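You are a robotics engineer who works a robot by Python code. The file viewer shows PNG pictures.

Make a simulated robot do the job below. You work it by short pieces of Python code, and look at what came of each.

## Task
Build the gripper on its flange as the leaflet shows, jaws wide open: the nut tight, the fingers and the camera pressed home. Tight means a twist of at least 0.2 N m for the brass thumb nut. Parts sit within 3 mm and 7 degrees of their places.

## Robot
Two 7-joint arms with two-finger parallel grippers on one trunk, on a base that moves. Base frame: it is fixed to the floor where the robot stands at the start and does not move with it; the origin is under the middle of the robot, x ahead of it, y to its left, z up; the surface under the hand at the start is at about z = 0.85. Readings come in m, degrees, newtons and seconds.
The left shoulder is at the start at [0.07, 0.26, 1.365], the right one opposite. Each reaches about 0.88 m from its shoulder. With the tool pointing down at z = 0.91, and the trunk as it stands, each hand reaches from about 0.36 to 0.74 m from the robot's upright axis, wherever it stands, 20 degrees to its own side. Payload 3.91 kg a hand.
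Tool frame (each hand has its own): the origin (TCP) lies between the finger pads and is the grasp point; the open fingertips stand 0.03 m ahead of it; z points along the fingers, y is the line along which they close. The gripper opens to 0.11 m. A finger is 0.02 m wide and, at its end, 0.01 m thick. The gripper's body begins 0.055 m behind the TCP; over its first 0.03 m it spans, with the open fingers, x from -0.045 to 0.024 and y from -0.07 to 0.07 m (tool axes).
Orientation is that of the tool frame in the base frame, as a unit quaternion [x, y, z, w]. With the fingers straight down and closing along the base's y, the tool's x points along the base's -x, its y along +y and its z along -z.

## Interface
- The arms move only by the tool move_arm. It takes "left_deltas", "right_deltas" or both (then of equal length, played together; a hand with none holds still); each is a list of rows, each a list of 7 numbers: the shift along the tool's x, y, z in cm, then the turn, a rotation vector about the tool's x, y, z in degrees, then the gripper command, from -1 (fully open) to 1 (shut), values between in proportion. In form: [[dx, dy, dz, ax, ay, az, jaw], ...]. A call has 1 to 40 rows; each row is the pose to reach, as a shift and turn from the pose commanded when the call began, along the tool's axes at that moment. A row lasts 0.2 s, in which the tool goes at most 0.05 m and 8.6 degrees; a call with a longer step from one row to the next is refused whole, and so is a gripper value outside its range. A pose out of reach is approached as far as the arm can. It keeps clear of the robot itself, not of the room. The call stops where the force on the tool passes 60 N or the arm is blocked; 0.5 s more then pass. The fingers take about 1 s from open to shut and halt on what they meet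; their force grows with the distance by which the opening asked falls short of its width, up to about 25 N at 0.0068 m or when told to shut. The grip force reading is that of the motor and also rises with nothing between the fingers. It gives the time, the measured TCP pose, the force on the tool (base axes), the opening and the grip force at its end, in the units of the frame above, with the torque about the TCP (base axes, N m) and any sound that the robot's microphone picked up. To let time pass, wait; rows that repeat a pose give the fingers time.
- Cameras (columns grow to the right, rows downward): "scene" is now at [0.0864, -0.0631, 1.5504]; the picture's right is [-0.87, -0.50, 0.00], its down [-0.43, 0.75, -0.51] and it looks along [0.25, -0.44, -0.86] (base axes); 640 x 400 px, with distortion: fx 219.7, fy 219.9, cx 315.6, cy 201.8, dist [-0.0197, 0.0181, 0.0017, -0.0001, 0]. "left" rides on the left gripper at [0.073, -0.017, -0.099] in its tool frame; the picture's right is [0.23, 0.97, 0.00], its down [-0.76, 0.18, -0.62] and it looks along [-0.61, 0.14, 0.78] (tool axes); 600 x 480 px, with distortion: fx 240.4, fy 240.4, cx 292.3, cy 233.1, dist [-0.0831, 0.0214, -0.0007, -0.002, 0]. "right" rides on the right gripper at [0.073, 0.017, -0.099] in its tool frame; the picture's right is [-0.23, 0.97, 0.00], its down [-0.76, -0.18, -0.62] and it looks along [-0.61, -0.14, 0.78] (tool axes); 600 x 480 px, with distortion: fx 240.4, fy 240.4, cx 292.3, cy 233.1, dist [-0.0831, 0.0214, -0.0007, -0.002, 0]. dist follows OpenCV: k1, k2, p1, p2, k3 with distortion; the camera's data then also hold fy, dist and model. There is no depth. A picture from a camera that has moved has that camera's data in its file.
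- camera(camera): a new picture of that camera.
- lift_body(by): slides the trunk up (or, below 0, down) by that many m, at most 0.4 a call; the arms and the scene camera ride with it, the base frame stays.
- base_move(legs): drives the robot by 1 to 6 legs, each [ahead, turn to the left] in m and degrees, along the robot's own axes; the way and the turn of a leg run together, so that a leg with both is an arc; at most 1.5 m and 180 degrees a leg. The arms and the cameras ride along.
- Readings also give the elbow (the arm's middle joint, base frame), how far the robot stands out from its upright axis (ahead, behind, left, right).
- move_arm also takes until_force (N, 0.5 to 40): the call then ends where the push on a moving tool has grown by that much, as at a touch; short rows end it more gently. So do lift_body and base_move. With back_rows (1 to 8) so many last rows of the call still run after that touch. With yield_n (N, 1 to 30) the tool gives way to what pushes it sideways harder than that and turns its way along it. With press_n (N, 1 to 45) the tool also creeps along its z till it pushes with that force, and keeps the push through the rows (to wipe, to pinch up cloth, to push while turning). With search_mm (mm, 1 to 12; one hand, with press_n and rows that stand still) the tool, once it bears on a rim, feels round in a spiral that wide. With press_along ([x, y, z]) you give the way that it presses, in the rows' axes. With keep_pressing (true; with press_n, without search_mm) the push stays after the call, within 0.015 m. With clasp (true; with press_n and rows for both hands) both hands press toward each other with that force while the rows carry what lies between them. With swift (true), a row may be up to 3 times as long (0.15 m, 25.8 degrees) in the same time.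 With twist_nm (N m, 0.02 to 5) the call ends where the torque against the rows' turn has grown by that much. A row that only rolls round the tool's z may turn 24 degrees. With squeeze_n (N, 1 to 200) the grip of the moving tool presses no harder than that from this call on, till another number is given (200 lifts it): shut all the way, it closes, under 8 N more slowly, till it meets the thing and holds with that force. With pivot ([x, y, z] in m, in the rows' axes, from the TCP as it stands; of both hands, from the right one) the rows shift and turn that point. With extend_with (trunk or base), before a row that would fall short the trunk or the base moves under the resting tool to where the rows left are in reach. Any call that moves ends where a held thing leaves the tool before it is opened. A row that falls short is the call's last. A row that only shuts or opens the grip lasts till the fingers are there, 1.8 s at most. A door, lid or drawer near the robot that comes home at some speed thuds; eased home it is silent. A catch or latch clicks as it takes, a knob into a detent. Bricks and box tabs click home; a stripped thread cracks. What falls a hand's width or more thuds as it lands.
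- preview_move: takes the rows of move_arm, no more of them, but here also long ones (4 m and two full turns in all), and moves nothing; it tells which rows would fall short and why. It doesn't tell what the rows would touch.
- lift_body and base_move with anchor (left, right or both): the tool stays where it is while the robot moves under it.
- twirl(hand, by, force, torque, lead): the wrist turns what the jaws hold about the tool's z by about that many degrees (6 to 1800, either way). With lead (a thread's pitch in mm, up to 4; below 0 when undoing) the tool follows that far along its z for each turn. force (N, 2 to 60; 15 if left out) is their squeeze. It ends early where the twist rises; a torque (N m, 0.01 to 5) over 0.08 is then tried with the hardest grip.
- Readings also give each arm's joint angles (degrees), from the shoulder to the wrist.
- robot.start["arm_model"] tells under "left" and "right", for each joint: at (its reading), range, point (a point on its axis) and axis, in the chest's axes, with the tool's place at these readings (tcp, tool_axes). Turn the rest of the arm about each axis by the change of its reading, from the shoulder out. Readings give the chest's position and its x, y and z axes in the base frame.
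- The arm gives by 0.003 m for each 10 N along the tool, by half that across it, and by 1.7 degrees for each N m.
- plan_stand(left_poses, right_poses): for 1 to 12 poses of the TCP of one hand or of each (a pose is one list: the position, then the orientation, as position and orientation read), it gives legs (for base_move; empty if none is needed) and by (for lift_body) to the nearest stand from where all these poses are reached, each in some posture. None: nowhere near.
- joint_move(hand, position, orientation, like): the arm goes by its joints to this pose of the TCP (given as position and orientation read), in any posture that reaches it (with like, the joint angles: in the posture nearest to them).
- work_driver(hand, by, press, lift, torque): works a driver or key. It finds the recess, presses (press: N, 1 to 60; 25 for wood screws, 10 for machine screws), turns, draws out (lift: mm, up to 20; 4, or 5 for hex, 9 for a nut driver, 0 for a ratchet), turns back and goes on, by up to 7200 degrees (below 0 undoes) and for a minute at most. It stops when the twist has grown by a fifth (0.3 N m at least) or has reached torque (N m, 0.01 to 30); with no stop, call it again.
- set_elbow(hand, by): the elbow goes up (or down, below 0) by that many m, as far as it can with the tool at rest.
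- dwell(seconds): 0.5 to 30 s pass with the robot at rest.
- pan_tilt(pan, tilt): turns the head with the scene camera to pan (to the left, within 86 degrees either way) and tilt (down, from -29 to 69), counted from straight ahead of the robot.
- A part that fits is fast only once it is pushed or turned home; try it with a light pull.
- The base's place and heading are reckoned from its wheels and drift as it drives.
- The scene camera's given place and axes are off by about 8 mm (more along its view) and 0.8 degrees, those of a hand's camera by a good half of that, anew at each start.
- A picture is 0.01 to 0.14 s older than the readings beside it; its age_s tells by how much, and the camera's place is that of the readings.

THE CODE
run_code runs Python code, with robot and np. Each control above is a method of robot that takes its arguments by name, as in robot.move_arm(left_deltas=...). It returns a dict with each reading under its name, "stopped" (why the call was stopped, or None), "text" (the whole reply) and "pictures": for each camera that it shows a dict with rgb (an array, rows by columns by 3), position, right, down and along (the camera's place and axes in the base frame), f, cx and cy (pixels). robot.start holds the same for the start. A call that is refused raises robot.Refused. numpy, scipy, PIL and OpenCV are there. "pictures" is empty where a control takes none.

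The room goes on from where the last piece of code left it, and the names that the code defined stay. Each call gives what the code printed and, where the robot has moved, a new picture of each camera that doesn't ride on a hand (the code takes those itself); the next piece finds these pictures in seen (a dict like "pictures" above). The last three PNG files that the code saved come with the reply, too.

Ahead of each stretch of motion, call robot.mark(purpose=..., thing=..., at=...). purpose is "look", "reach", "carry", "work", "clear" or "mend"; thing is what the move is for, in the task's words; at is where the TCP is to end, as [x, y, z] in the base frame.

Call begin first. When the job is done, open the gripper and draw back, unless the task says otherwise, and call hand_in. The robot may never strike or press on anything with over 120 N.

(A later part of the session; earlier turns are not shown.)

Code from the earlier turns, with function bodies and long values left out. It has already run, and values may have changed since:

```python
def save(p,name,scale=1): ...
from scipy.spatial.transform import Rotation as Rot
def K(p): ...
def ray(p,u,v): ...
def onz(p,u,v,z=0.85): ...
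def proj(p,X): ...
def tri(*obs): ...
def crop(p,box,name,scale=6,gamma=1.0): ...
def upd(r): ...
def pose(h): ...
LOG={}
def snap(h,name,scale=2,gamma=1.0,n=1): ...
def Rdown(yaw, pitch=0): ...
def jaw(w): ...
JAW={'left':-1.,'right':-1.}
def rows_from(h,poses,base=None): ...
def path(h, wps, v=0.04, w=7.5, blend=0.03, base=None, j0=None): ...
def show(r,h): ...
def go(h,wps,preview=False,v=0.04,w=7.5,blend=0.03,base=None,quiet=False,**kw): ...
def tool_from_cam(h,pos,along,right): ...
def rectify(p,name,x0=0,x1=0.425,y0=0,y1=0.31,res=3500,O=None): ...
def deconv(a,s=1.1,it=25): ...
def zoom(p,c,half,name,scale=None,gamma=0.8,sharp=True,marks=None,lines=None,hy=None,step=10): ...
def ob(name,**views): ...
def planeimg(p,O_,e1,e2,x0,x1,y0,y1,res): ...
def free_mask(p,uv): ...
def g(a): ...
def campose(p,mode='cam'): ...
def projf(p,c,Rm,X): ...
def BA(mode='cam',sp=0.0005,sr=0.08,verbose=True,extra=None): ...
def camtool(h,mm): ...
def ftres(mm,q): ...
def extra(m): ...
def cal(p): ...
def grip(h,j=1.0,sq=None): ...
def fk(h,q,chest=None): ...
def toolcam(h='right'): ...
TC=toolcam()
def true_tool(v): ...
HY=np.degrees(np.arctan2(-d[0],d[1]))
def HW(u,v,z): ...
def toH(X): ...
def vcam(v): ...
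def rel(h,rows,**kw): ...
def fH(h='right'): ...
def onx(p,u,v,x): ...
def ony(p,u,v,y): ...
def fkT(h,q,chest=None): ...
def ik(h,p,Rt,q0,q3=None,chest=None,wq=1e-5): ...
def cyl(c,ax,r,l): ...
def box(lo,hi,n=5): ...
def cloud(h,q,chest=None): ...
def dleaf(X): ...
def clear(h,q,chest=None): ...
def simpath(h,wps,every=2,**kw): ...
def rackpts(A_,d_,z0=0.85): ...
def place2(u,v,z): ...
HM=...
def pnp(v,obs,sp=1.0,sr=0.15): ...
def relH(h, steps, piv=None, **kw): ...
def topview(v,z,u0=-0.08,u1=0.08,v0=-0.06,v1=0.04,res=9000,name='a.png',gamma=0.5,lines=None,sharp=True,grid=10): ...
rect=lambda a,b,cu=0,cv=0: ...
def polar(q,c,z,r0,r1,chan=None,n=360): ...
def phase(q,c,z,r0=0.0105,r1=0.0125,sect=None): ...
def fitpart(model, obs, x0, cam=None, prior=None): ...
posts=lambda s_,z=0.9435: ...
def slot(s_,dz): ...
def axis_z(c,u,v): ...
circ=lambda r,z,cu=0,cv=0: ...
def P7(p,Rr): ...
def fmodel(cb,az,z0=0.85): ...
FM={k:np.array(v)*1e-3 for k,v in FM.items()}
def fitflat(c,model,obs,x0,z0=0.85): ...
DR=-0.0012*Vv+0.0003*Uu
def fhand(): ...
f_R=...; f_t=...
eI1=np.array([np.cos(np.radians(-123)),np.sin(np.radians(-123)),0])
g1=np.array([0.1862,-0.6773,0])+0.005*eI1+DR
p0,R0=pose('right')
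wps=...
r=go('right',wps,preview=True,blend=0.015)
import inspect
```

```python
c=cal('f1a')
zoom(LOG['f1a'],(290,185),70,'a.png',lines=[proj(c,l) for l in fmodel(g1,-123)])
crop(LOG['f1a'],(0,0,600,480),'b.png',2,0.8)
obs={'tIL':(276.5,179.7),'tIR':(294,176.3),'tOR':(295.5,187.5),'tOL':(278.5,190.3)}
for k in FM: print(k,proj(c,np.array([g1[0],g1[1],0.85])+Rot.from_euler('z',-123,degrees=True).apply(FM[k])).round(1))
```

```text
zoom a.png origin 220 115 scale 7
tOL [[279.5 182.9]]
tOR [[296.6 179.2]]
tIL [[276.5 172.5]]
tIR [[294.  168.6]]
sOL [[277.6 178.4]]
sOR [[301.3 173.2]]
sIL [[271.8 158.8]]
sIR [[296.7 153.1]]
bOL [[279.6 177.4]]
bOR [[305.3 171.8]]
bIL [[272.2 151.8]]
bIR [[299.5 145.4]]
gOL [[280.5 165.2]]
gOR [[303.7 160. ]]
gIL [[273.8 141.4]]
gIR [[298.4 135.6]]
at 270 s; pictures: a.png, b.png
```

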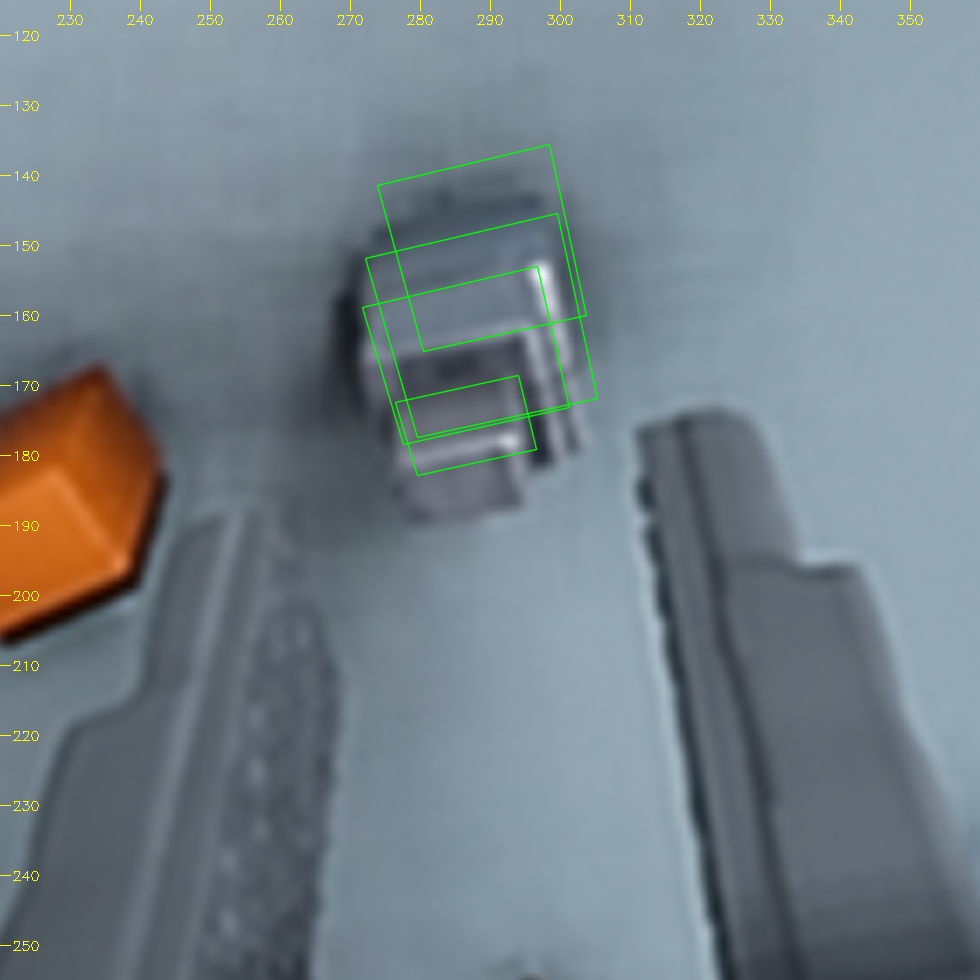

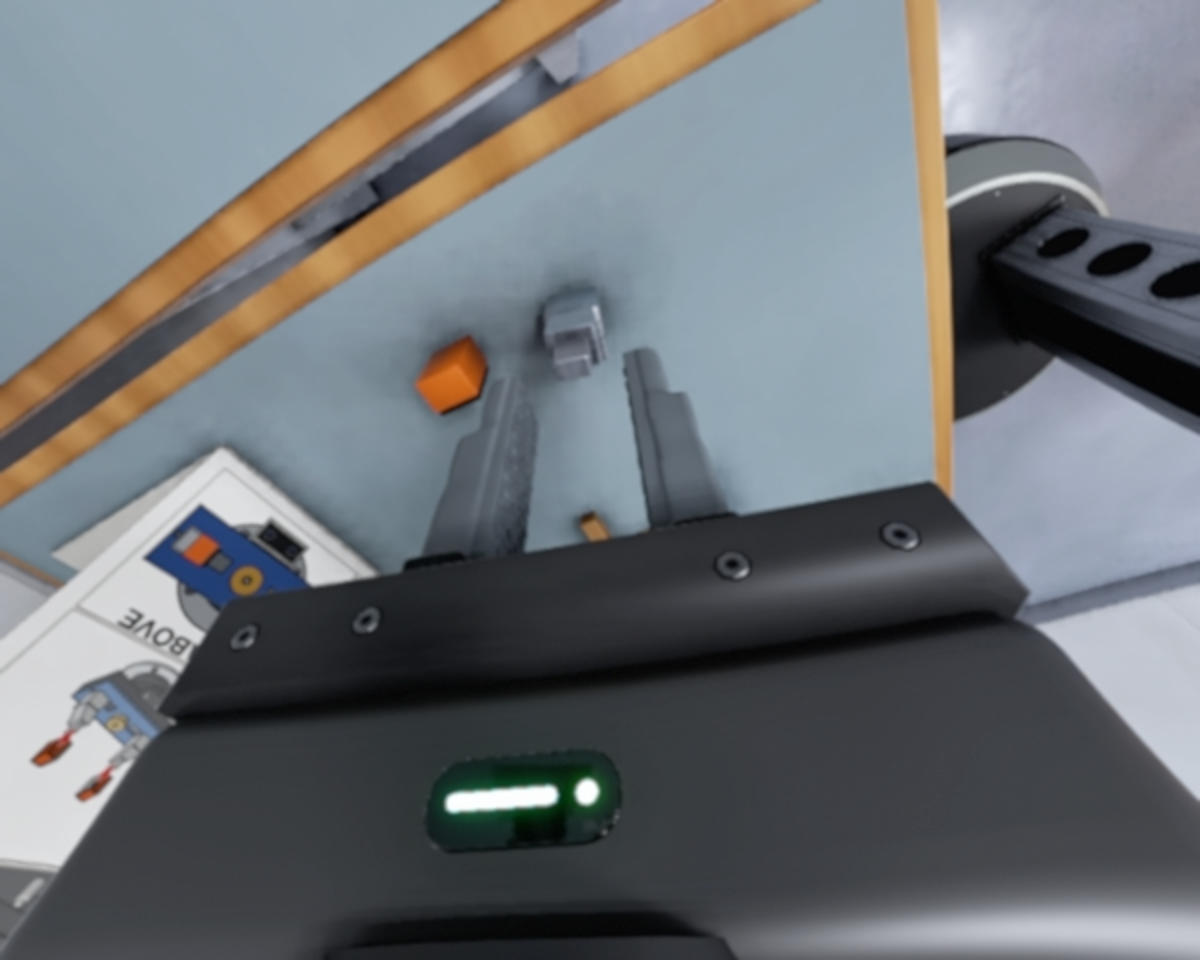

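```python
cb=g1-0.005*eI1
obs={'tIL':(276.5,179.7),'tIR':(294,176.3),'tOR':(294.8,186.7),'tOL':(278.5,190.0),'bIR':(298.3,151.8),'gIL':(273,147.5),'gIR':(297.5,142)}
x=fitflat(c,FM,obs,[cb[0],cb[1],-123])
zoom(LOG['f1a'],(290,170),40,'a.png',lines=[proj(c,l) for l in fmodel(x[:2],x[2])])
zoom(LOG['f1a'],(290,170),40,'b.png')
p0,R0=pose('right')
print(R0.inv().apply(np.array([x[0],x[1],0.85])-p0)*1e3)
c2=cal('f2a'); zoom(LOG['f2a'],(290,170),40,'c.png'); print(LOG['f2a']['tp'],LOG['f2b']['tp'],LOG['f2c']['tp'])
```

```text
fit [   0.1865   -0.6783 -124.031 ] res [-0.7  0.1 -0.9  0.   0.6 -0.1  0.2 -0.1  0.4  0.5  0.4 -0.3  0.2 -0.1]
zoom a.png origin 250 130 scale 12
zoom b.png origin 250 130 scale 12
[ -3.794   -1.2972 106.8   ]
zoom c.png origin 250 130 scale 12
[ 0.2149 -0.2508  1.0149] [ 0.2013 -0.2469  0.9595] [ 0.2015 -0.2469  0.931 ]
at 270 s; pictures: a.png, b.png, c.png
```

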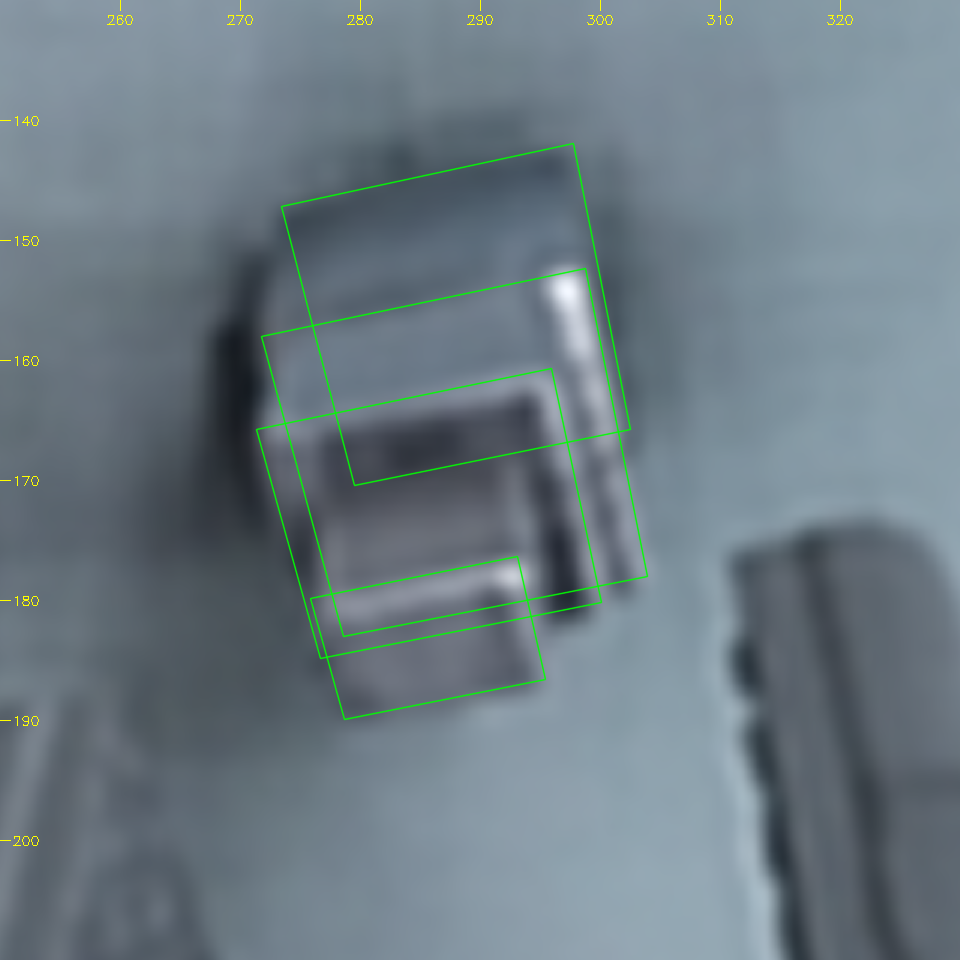

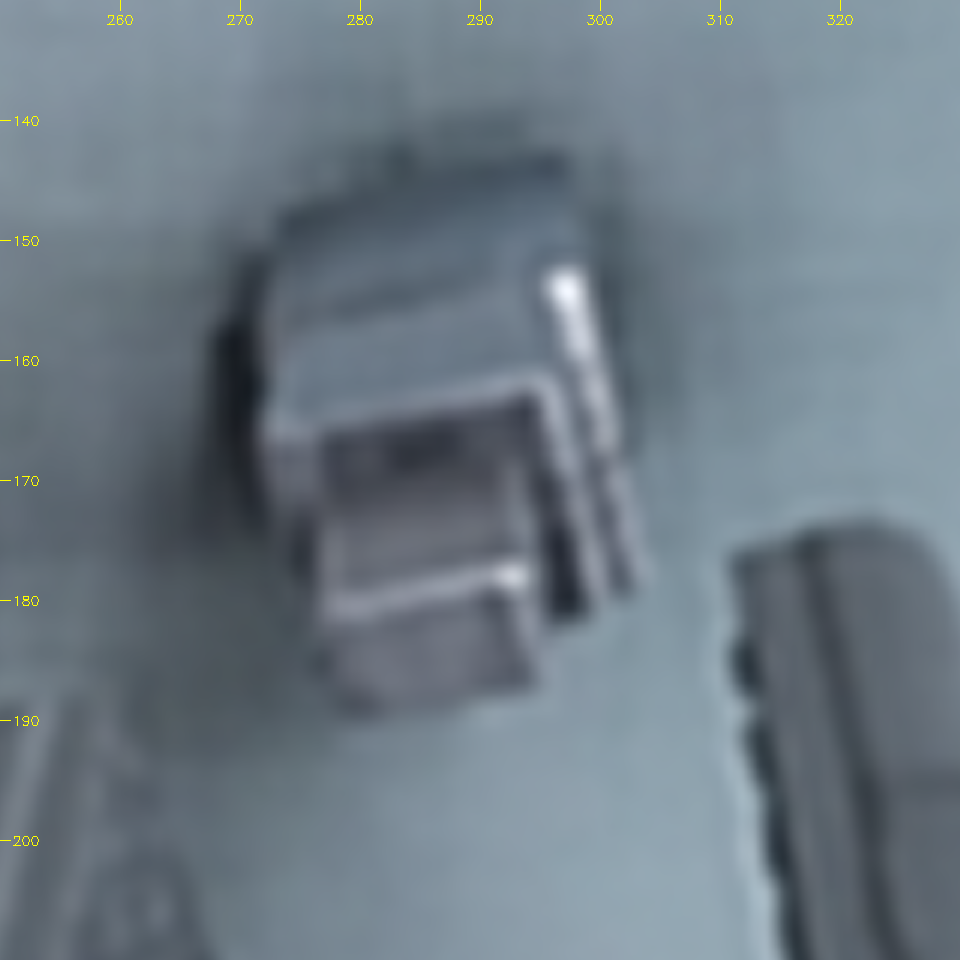

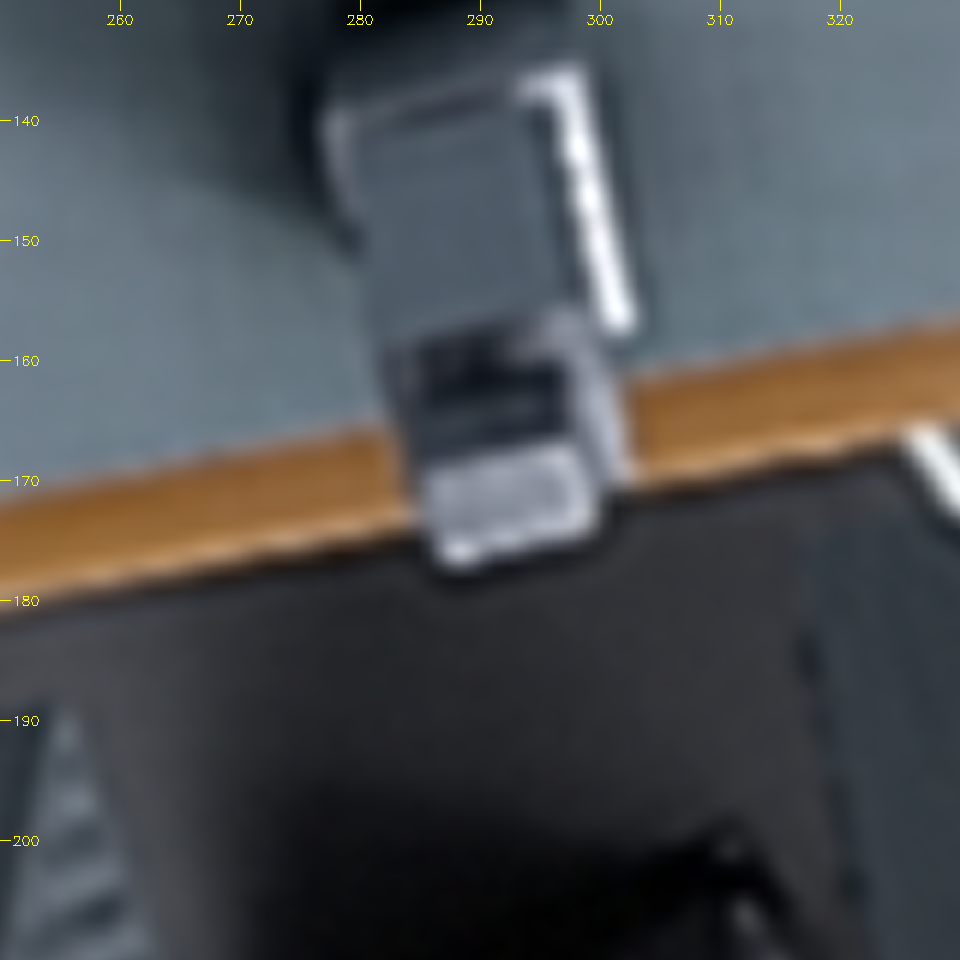

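```python
j=jaw(0.024)
r=rel('right',[[0.05,-0.05,0.4,0,0,0.4,jaw(0.028)],[0.11,-0.12,1.3,0,0,0.9,jaw(0.026)],[0.12,-0.13,2.2,0,0,1,j],[0.12,-0.13,2.65,0,0,1,j]])
snap('right','f1b',scale=0,n=3)
c=cal('f1b')
zoom(LOG['f1b'],(290,190),70,'a.png',lines=[proj(c,l) for l in fmodel(x[:2],x[2])])
zoom(LOG['f1b'],(290,190),70,'b.png')
```

```text
stopped: None | t 270.9
  position [0.184, -0.6836, 0.9323];  orientation [-0.471, 0.882, 0.002, -0.001];  contact_force [-1.1, 0.3, -0.6];  ft_torque [-0.03, 0.0, 0.04];  gripper_width 0.0238;  finger_force 0.0;  joint angles [93.9, 82.1, -129.8, 81.1, -54.6, 5.9, 34.2];
  > right joints allow a turn about the tool's z of: [140.0, -210.0]
zoom a.png origin 220 120 scale 7
zoom b.png origin 220 120 scale 7
at 271 s; pictures: scene, a.png, b.png
```

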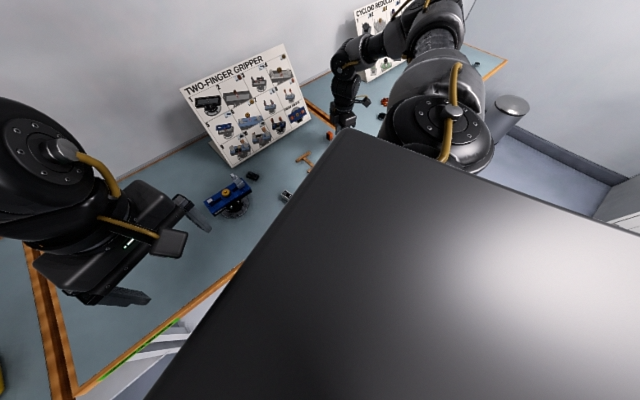

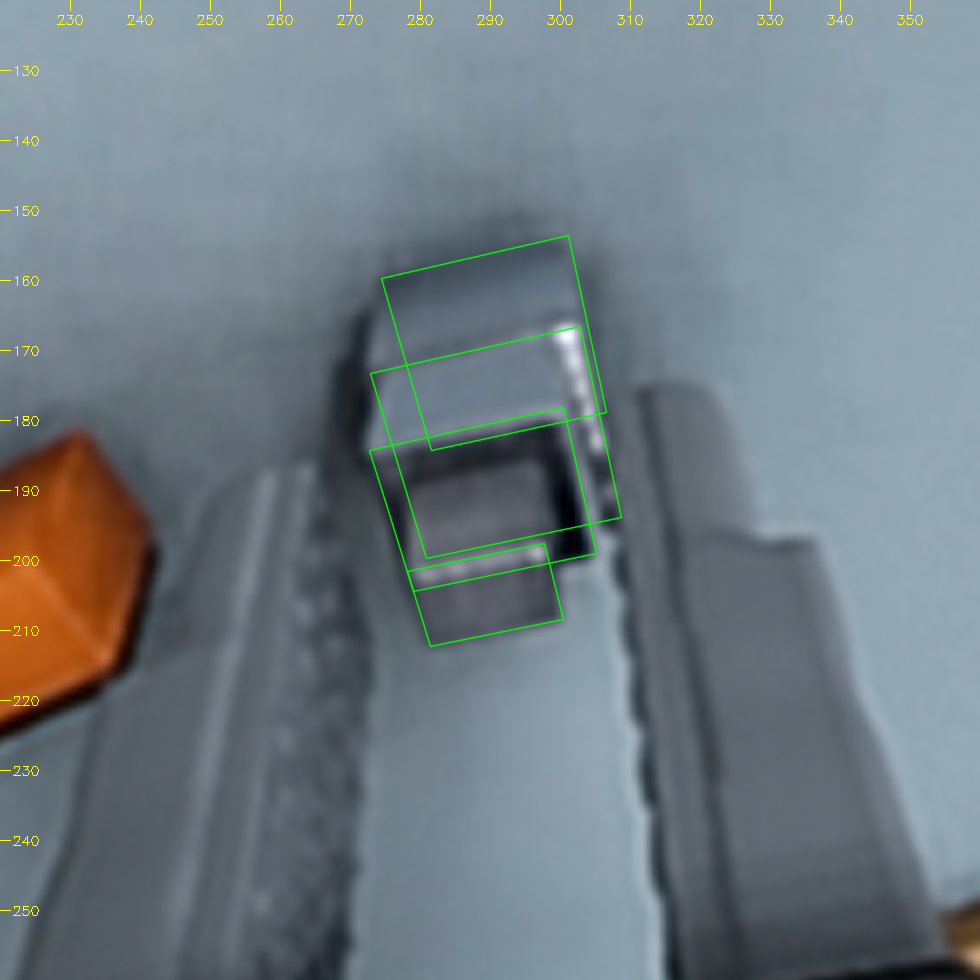

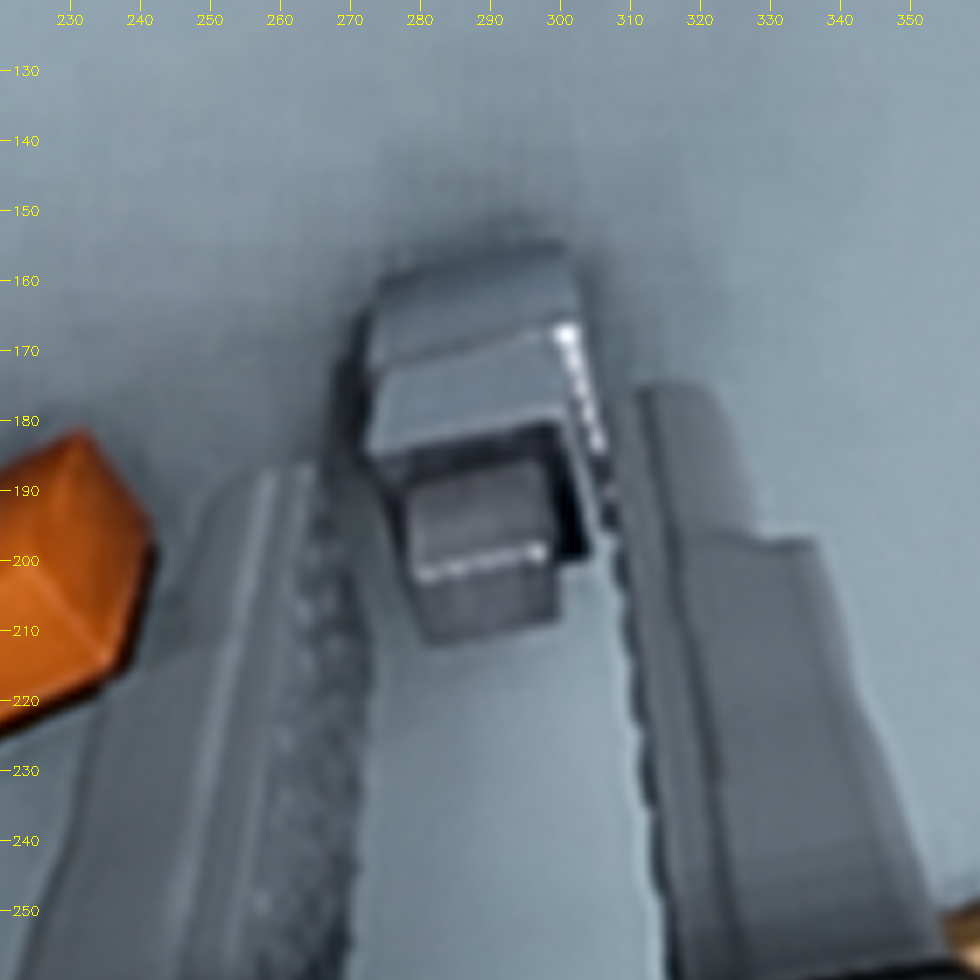

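```python
grip('right',1.0)
snap('right','f1c',scale=0,n=3)
c=cal('f1c')
zoom(LOG['f1c'],(290,190),50,'a.png',lines=[proj(c,l) for l in fmodel(x[:2],x[2])])
zoom(LOG['f1c'],(290,190),50,'b.png')
```

```text
stopped: None | t 271.6
  position [0.1835, -0.6814, 0.9308];  orientation [-0.471, 0.882, 0.002, -0.001];  contact_force [0.0, 0.1, -0.7];  ft_torque [-0.01, 0.0, 0.06];  gripper_width 0.0109;  finger_force 24.7;  joint angles [93.9, 82.2, -129.8, 81.2, -54.6, 5.8, 34.3];
  > right joints allow a turn about the tool's z of: [140.0, -210.0]
zoom a.png origin 240 140 scale 10
zoom b.png origin 240 140 scale 10
at 272 s; pictures: scene, a.png, b.png
```

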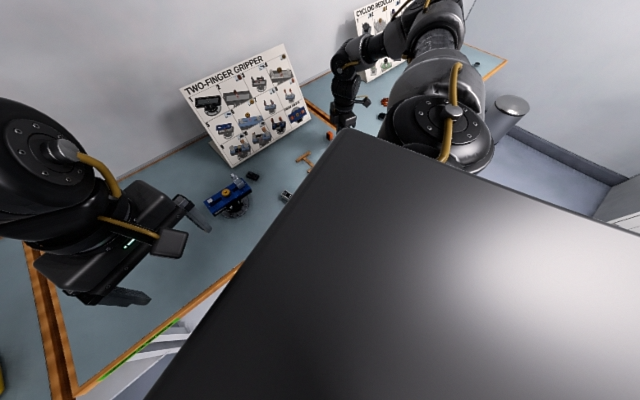

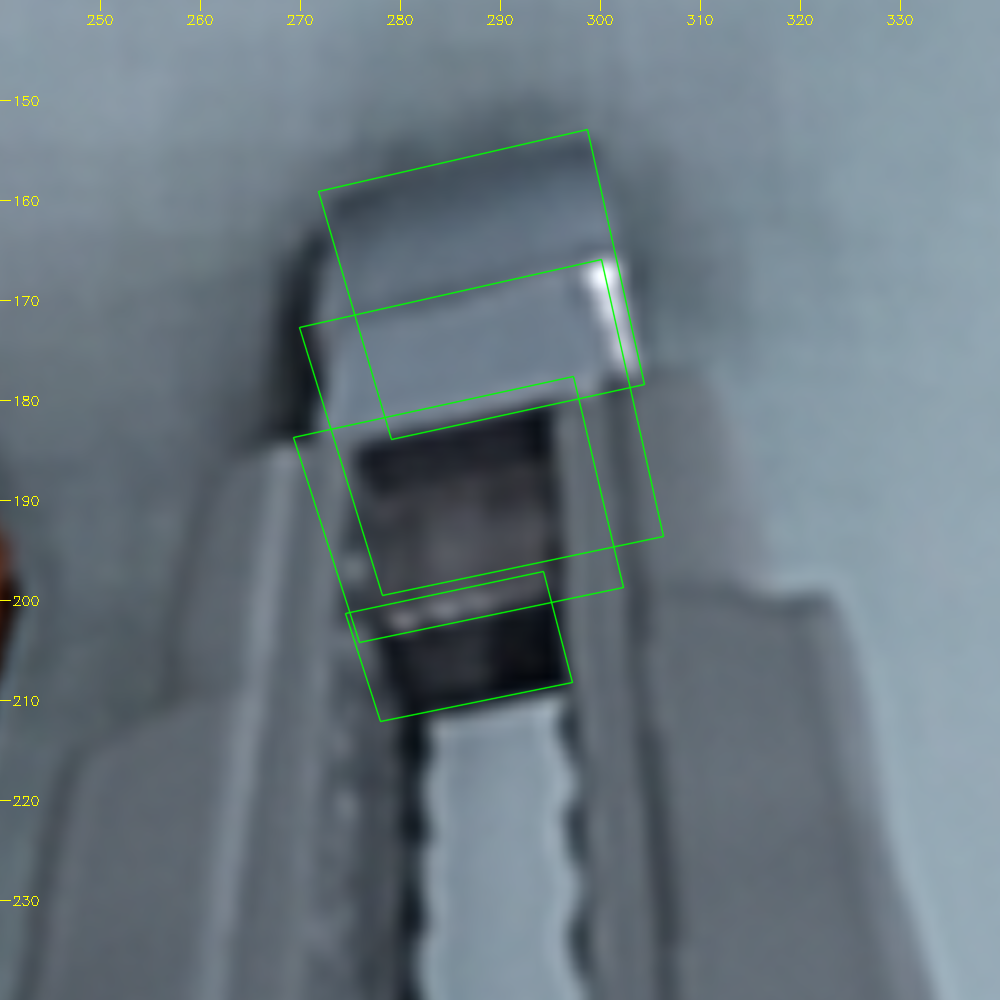

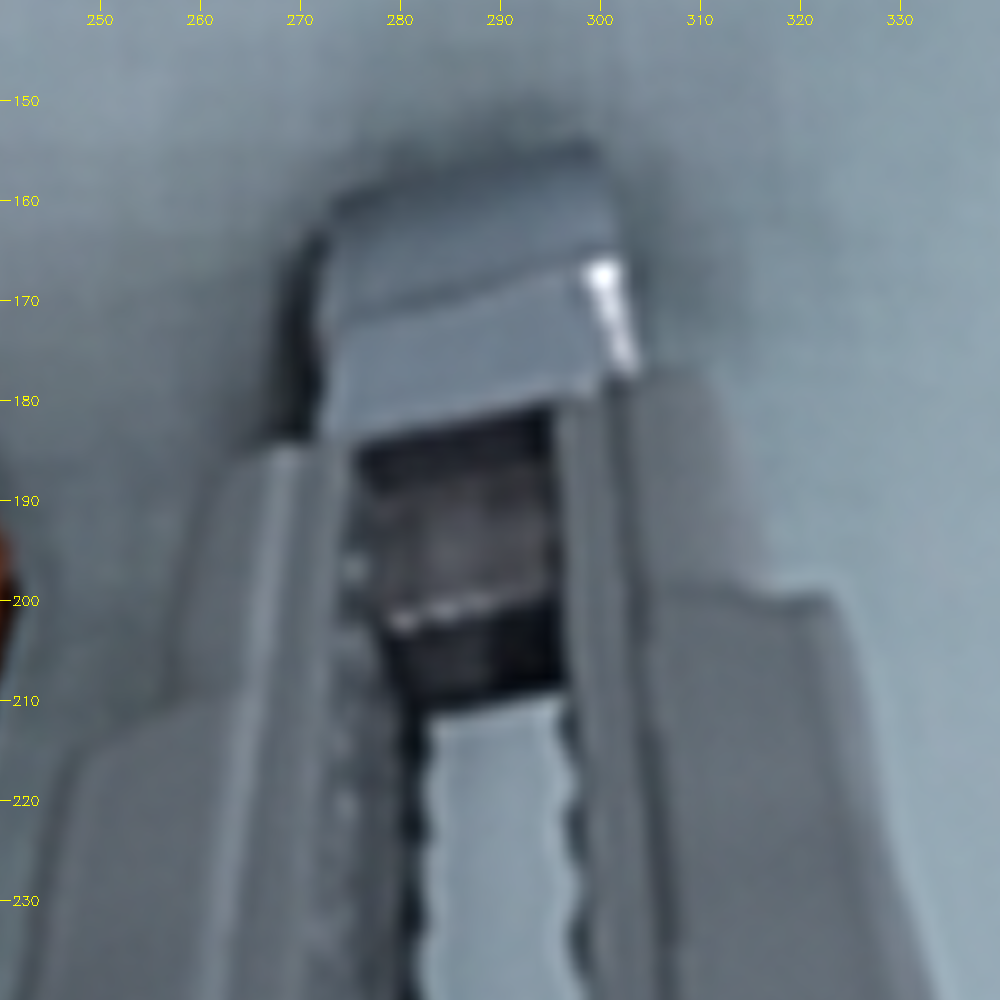

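```python
obs={'gIL':(273.3,159.8),'gIR':(300.3,153.8),'bIR':(301.8,166),'bIL':(271.6,173),'tIL':(277.2,202.2),'tOL':(280.5,212.2),'tOR':(299,208.6)}
f_t,f_R=fitpart(FM,obs,(np.array([-0.005,0,0.0812]),Rot.from_matrix(np.diag([1,-1,-1.]))),prior=[2,0.7,1,0.7,0.7,0.7])
print(f_t,f_R.as_matrix().round(3))
zoom(LOG['f1c'],(290,190),50,'a.png',lines=fhand())
Rp=Rdown(HY+90)
off=Rp.apply([f_t[0],f_t[1],0])
tgt=HW(-0.0528,0,1.0365)-off+DR
print(tgt,toH(tgt))
p0,R0=pose('right')
wps=[(p0+[0,0,0.05],R0,1),(np.array([0.215,-0.55,1.04]),Rdown(60),1),(HW(-0.04,-0.05,1.075),Rdown(68),1),(tgt+[0,0,0.025],Rp,1),(tgt,Rp,1)]
simpath('right',wps)
go('right',wps,preview=True)
print(pose('left'))
```

```text
part d [-0.17 -0.15  0.19  0.33  0.02  0.02] rms 0.28
[-0.0052 -0.0001  0.0814] [[ 1.     0.    -0.   ]
 [ 0.    -1.     0.006]
 [-0.    -0.006 -1.   ]]
zoom a.png origin 240 140 scale 10
[ 0.3938 -0.2013  1.0365] [-0.0473 -0.0013  1.0365]
19 end q [  98.   24. -113.   94.  -70.    6.   89.] leaflet {'hand': 176, 'neck': 227, 'j6': 230, 'j5': 277, 'fore': 314, 'elbow': 329} wall 353
19 every row is in reach
(array([ 0.1649, -0.0355,  1.2311]), Rotation.from_matrix(array([[-1.   ,  0.002,  0.   ],
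                            [ 0.002,  1.   ,  0.002],
                            [ 0.   ,  0.002, -1.   ]])))
at 272 s; pictures: scene, a.png
```

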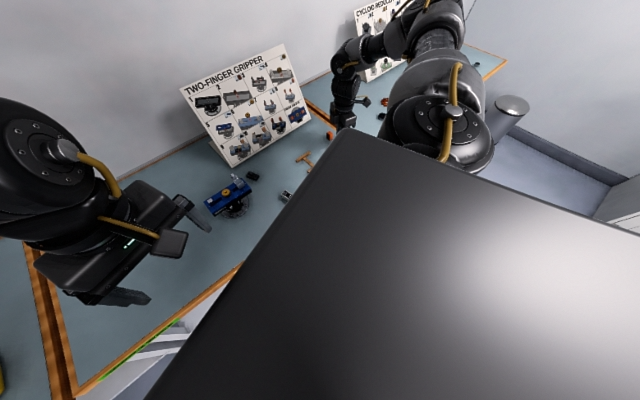

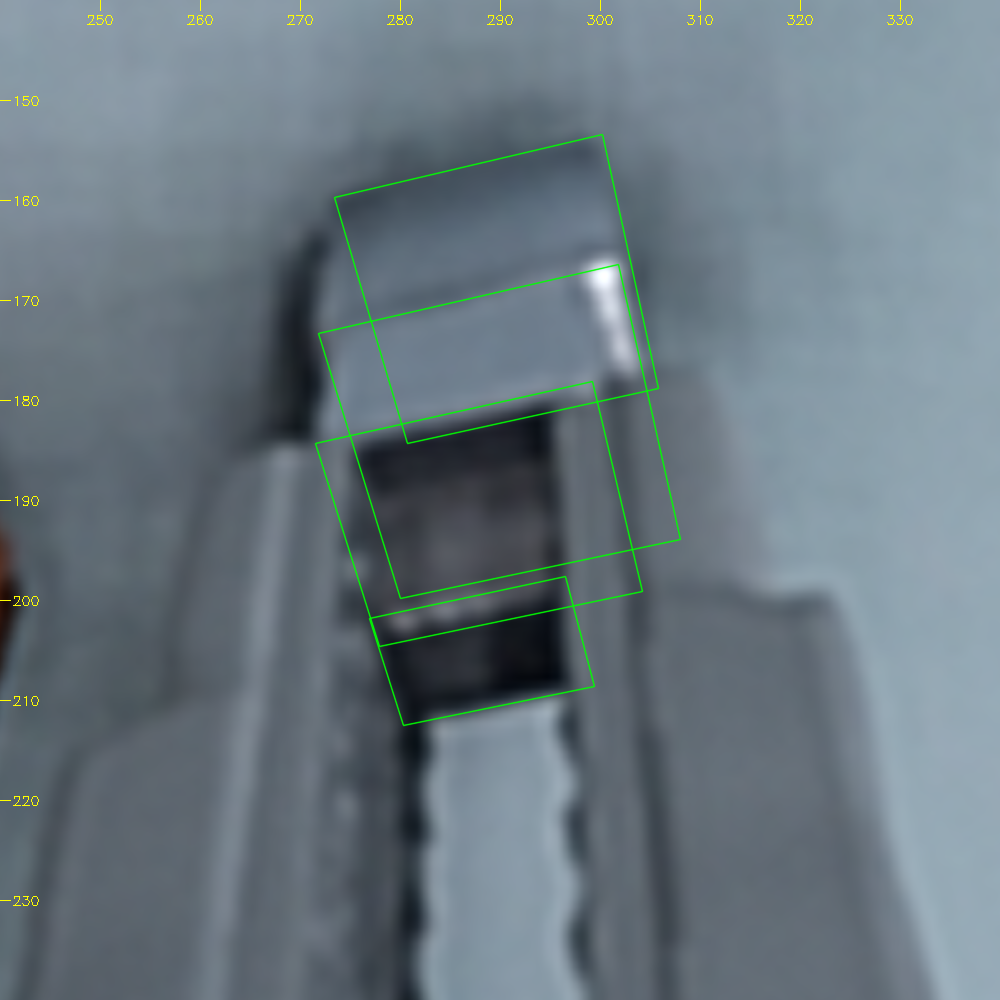

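```python
robot.mark(purpose='carry',thing='second finger',at=[float(tgt[0]),float(tgt[1]),1.008])
go('right',wps)
snap('right','f1d',scale=0,n=3)
c=cal('f1d')
mk=[proj(c,HW(*HM[k])+DR)[0] for k in ['pFL','pFR','pNR','pNL','hR','hL','spR','spL']]
print(np.round(mk,1))
zoom(LOG['f1d'],(290,150),110,'a.png',lines=fhand()+[proj(c,np.array(posts(-1,0.9475))+DR)],marks=mk,scale=5)
zoom(LOG['f1d'],(290,150),110,'b.png',scale=5)
```

```text
stopped: None | t 275.9
  position [0.3947, -0.2025, 1.0368];  orientation [-0.576, 0.817, 0.0, 0.0];  contact_force [-0.8, 0.1, -0.5];  ft_torque [-0.04, -0.03, 0.0];  gripper_width 0.0108;  finger_force 25.0;  joint angles [97.7, 23.8, -113.9, 93.7, -68.9, 5.7, 88.9];
  > right joints allow a turn about the tool's z of: [80.0, -270.0]
[[268.3 181.8]
 [203.7 -12.1]
 [286.9 -41.6]
 [325.  168.9]
 [247.1 -15.7]
 [295.  170.5]
 [324.3  59.3]
 [330.   98.2]]
zoom a.png origin 180 40 scale 5
zoom b.png origin 180 40 scale 5
at 276 s; pictures: scene, a.png, b.png
```

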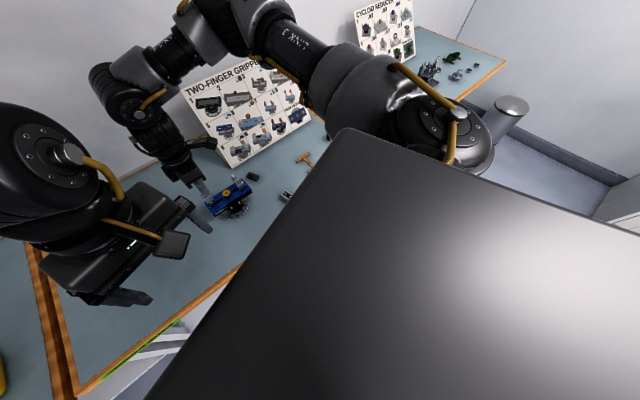

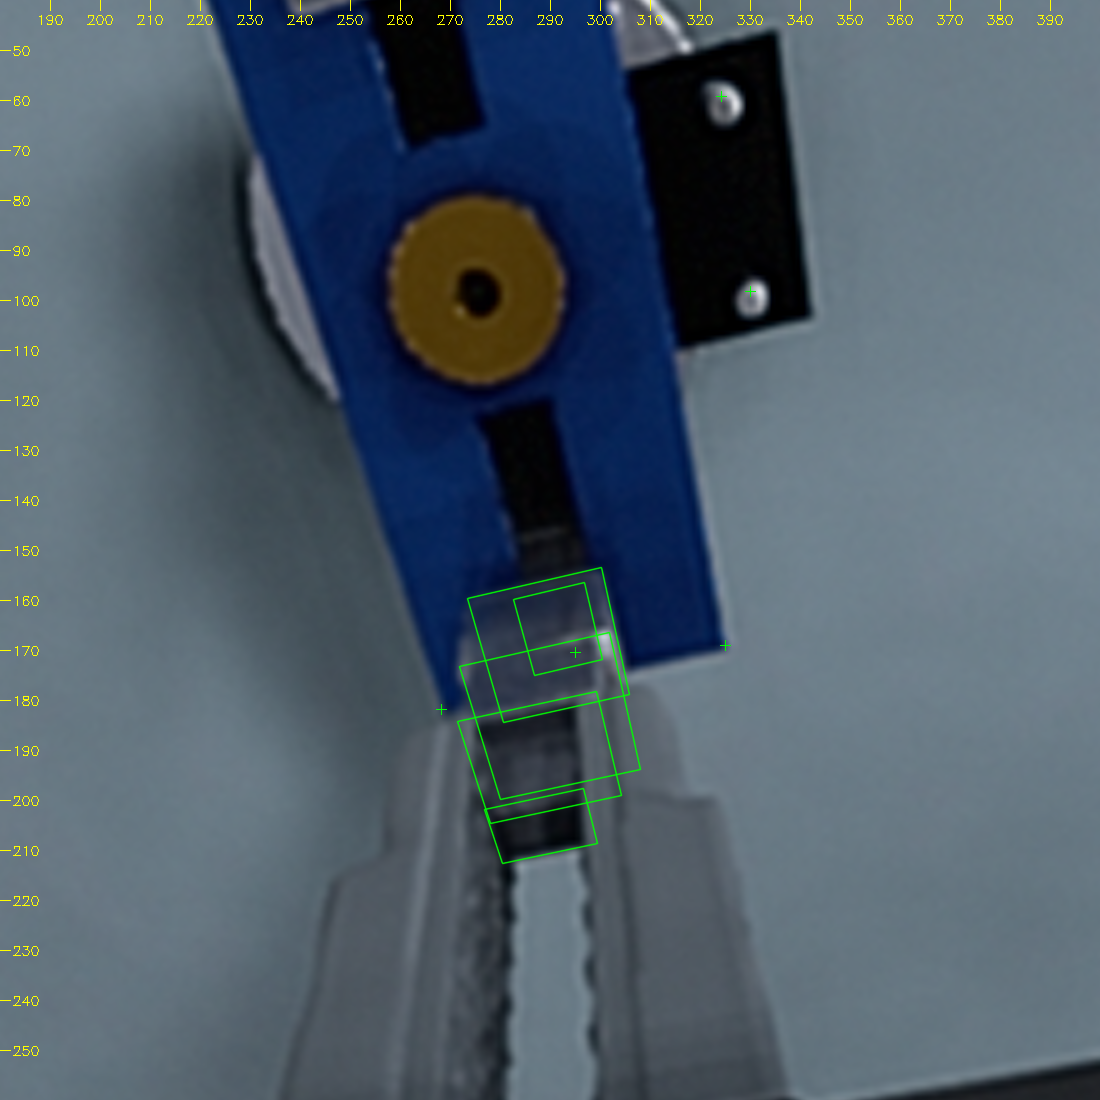

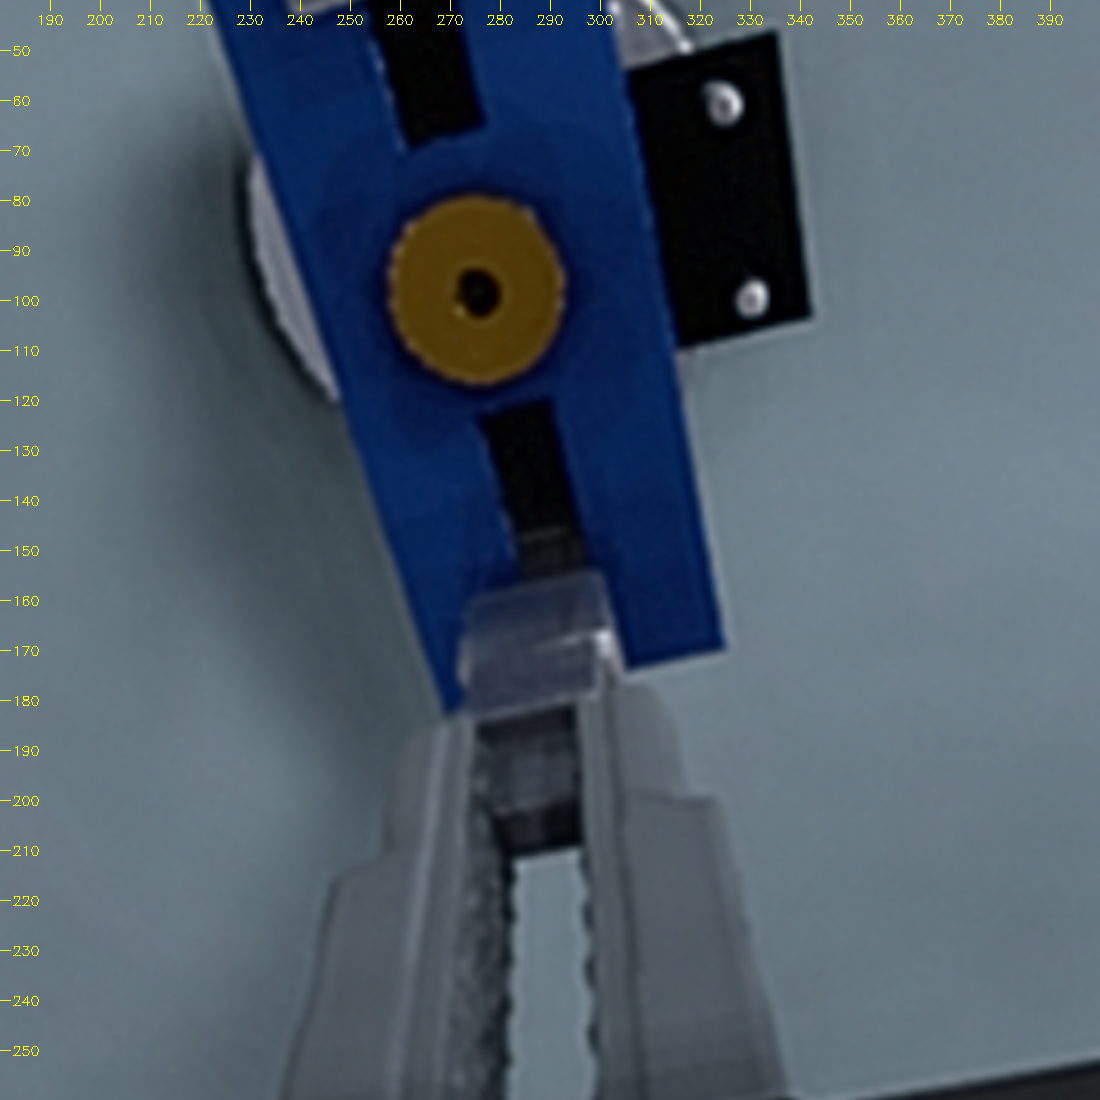

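```python
t,Rr=pnp('f1d',{'pFL':(269,182.8),'pNL':(325,169.8),'spR':(324.6,60.5),'spL':(330.4,99.4),(0,0,0.939):(275.3,97.6)},sp=2.0)
sock=t+Rr.apply(f_t)
print('socket',np.round(toH(sock)*1e3,2),'yaw err',(Rr*Rdown(HY+90).inv()).as_rotvec(degrees=True))
c=cal('f1d')
zoom(LOG['f1d'],(290,130),70,'a.png',lines=fhand()+[proj(c,np.array(posts(-1,0.9475))),proj(c,np.array(posts(-1,0.9255))),proj(c,np.array([HW(*HM[k]) for k in ['pFL','pFR','pNR','pNL','pFL']]))],gamma=0.6)
zoom(LOG['f1d'],(290,130),70,'b.png',gamma=0.5)
# how the first finger looked
print(np.round(toH(LOG['f2d']['tp'])*1e3,1),np.round(toH(LOG['f2e']['tp'])*1e3,1),np.round(toH(LOG['f2f']['tp'])*1e3,1))
```

```text
pnp d [ 1.1  -0.88 -0.13 -0.03  0.    0.01] res [-0.4 -0.2  0.3 -0.   0.1 -0.  -0.1 -0.2 -0.1  0.4]
socket [-51.17   1.41 955.28] yaw err [-0.0262  0.0023 -0.3271]
zoom a.png origin 220 60 scale 7
zoom b.png origin 220 60 scale 7
[  46.2   -0.7 1036.6] [  44.9   -0.8 1007.9] [  44.7   -1.  1007.8]
at 276 s; pictures: a.png, b.png
```

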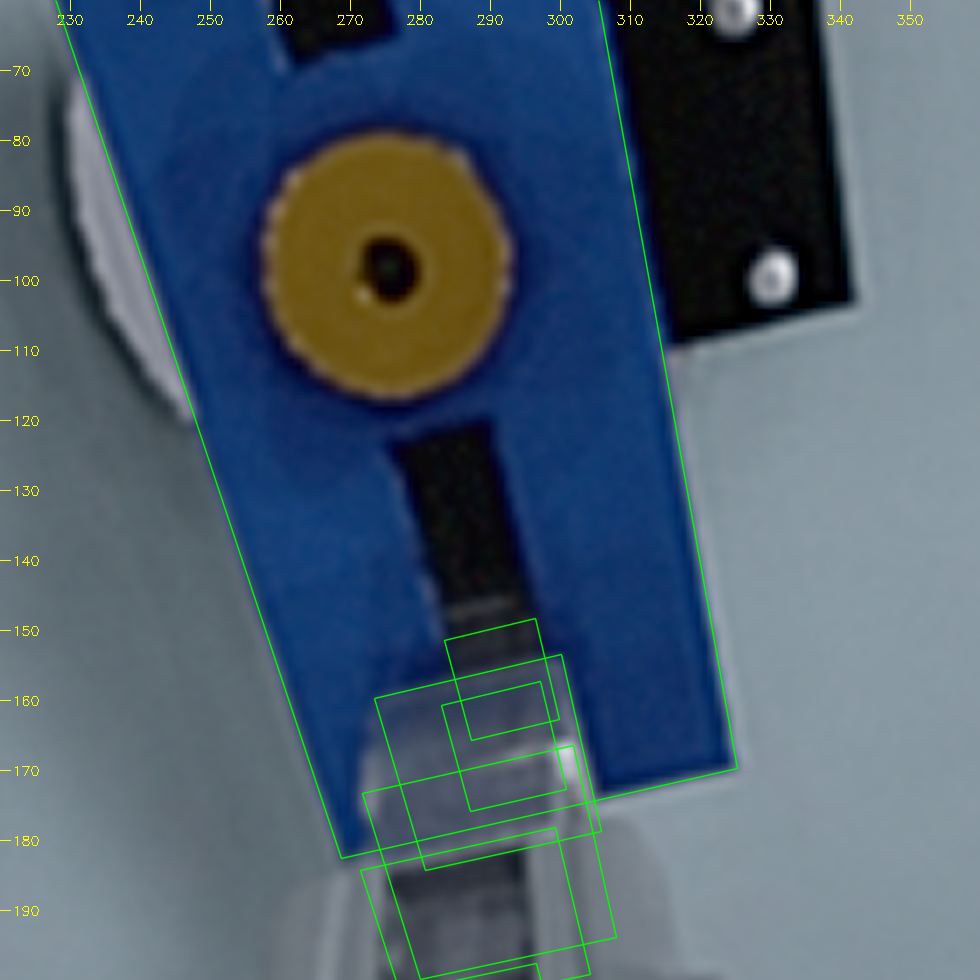

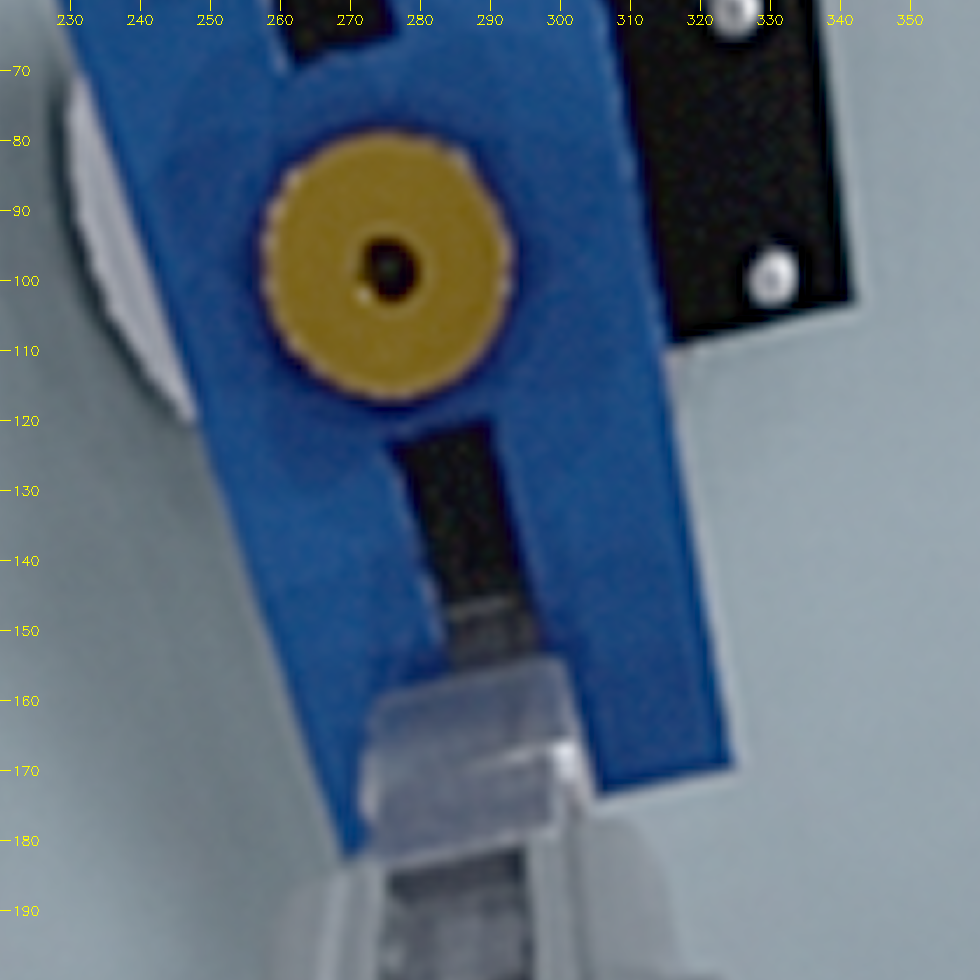

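```python
du,dv=-1.5,-1.3
steps=[(du*0.7,dv*0.7,-2,0.2,1),(du,dv,-5,0.3,1)]+[(du,dv,-z_,0.3,1) for z_ in (8,11,15,19,23,26,29,31)]
r=relH('right',steps,until_force=4)
snap('right','f1e',scale=0,n=3)
zoom(LOG['f1e'],(290,150),80,'a.png',lines=fhand(),gamma=0.6)
```

```text
stopped: stopped in row 10 (right hand): the force on the tool changed by as much as was asked; the commanded pose now lies on the row's line, as far along as the tool got | t 278.6
  position [0.393, -0.201, 1.0075];  orientation [-0.58, 0.814, -0.001, 0.0];  contact_force [0.5, -1.5, 0.7];  ft_torque [-0.07, -0.04, 0.01];  gripper_width 0.0108;  finger_force 25.3;  joint angles [95.2, 23.0, -115.6, 92.3, -66.3, 3.8, 88.1];
  > right joints allow a turn about the tool's z of: [90.0, -270.0]
  > heard: snap
  > stopped in row 10 (right hand): the force on the tool changed by as much as was asked; the commanded pose now lies on the row's line, as far along as the tool got
  H pos [ -47.4   -2.2 1007.5] force UVz [1.3 1.  0.7]
zoom a.png origin 210 70 scale 6
at 279 s; pictures: scene, a.png
```

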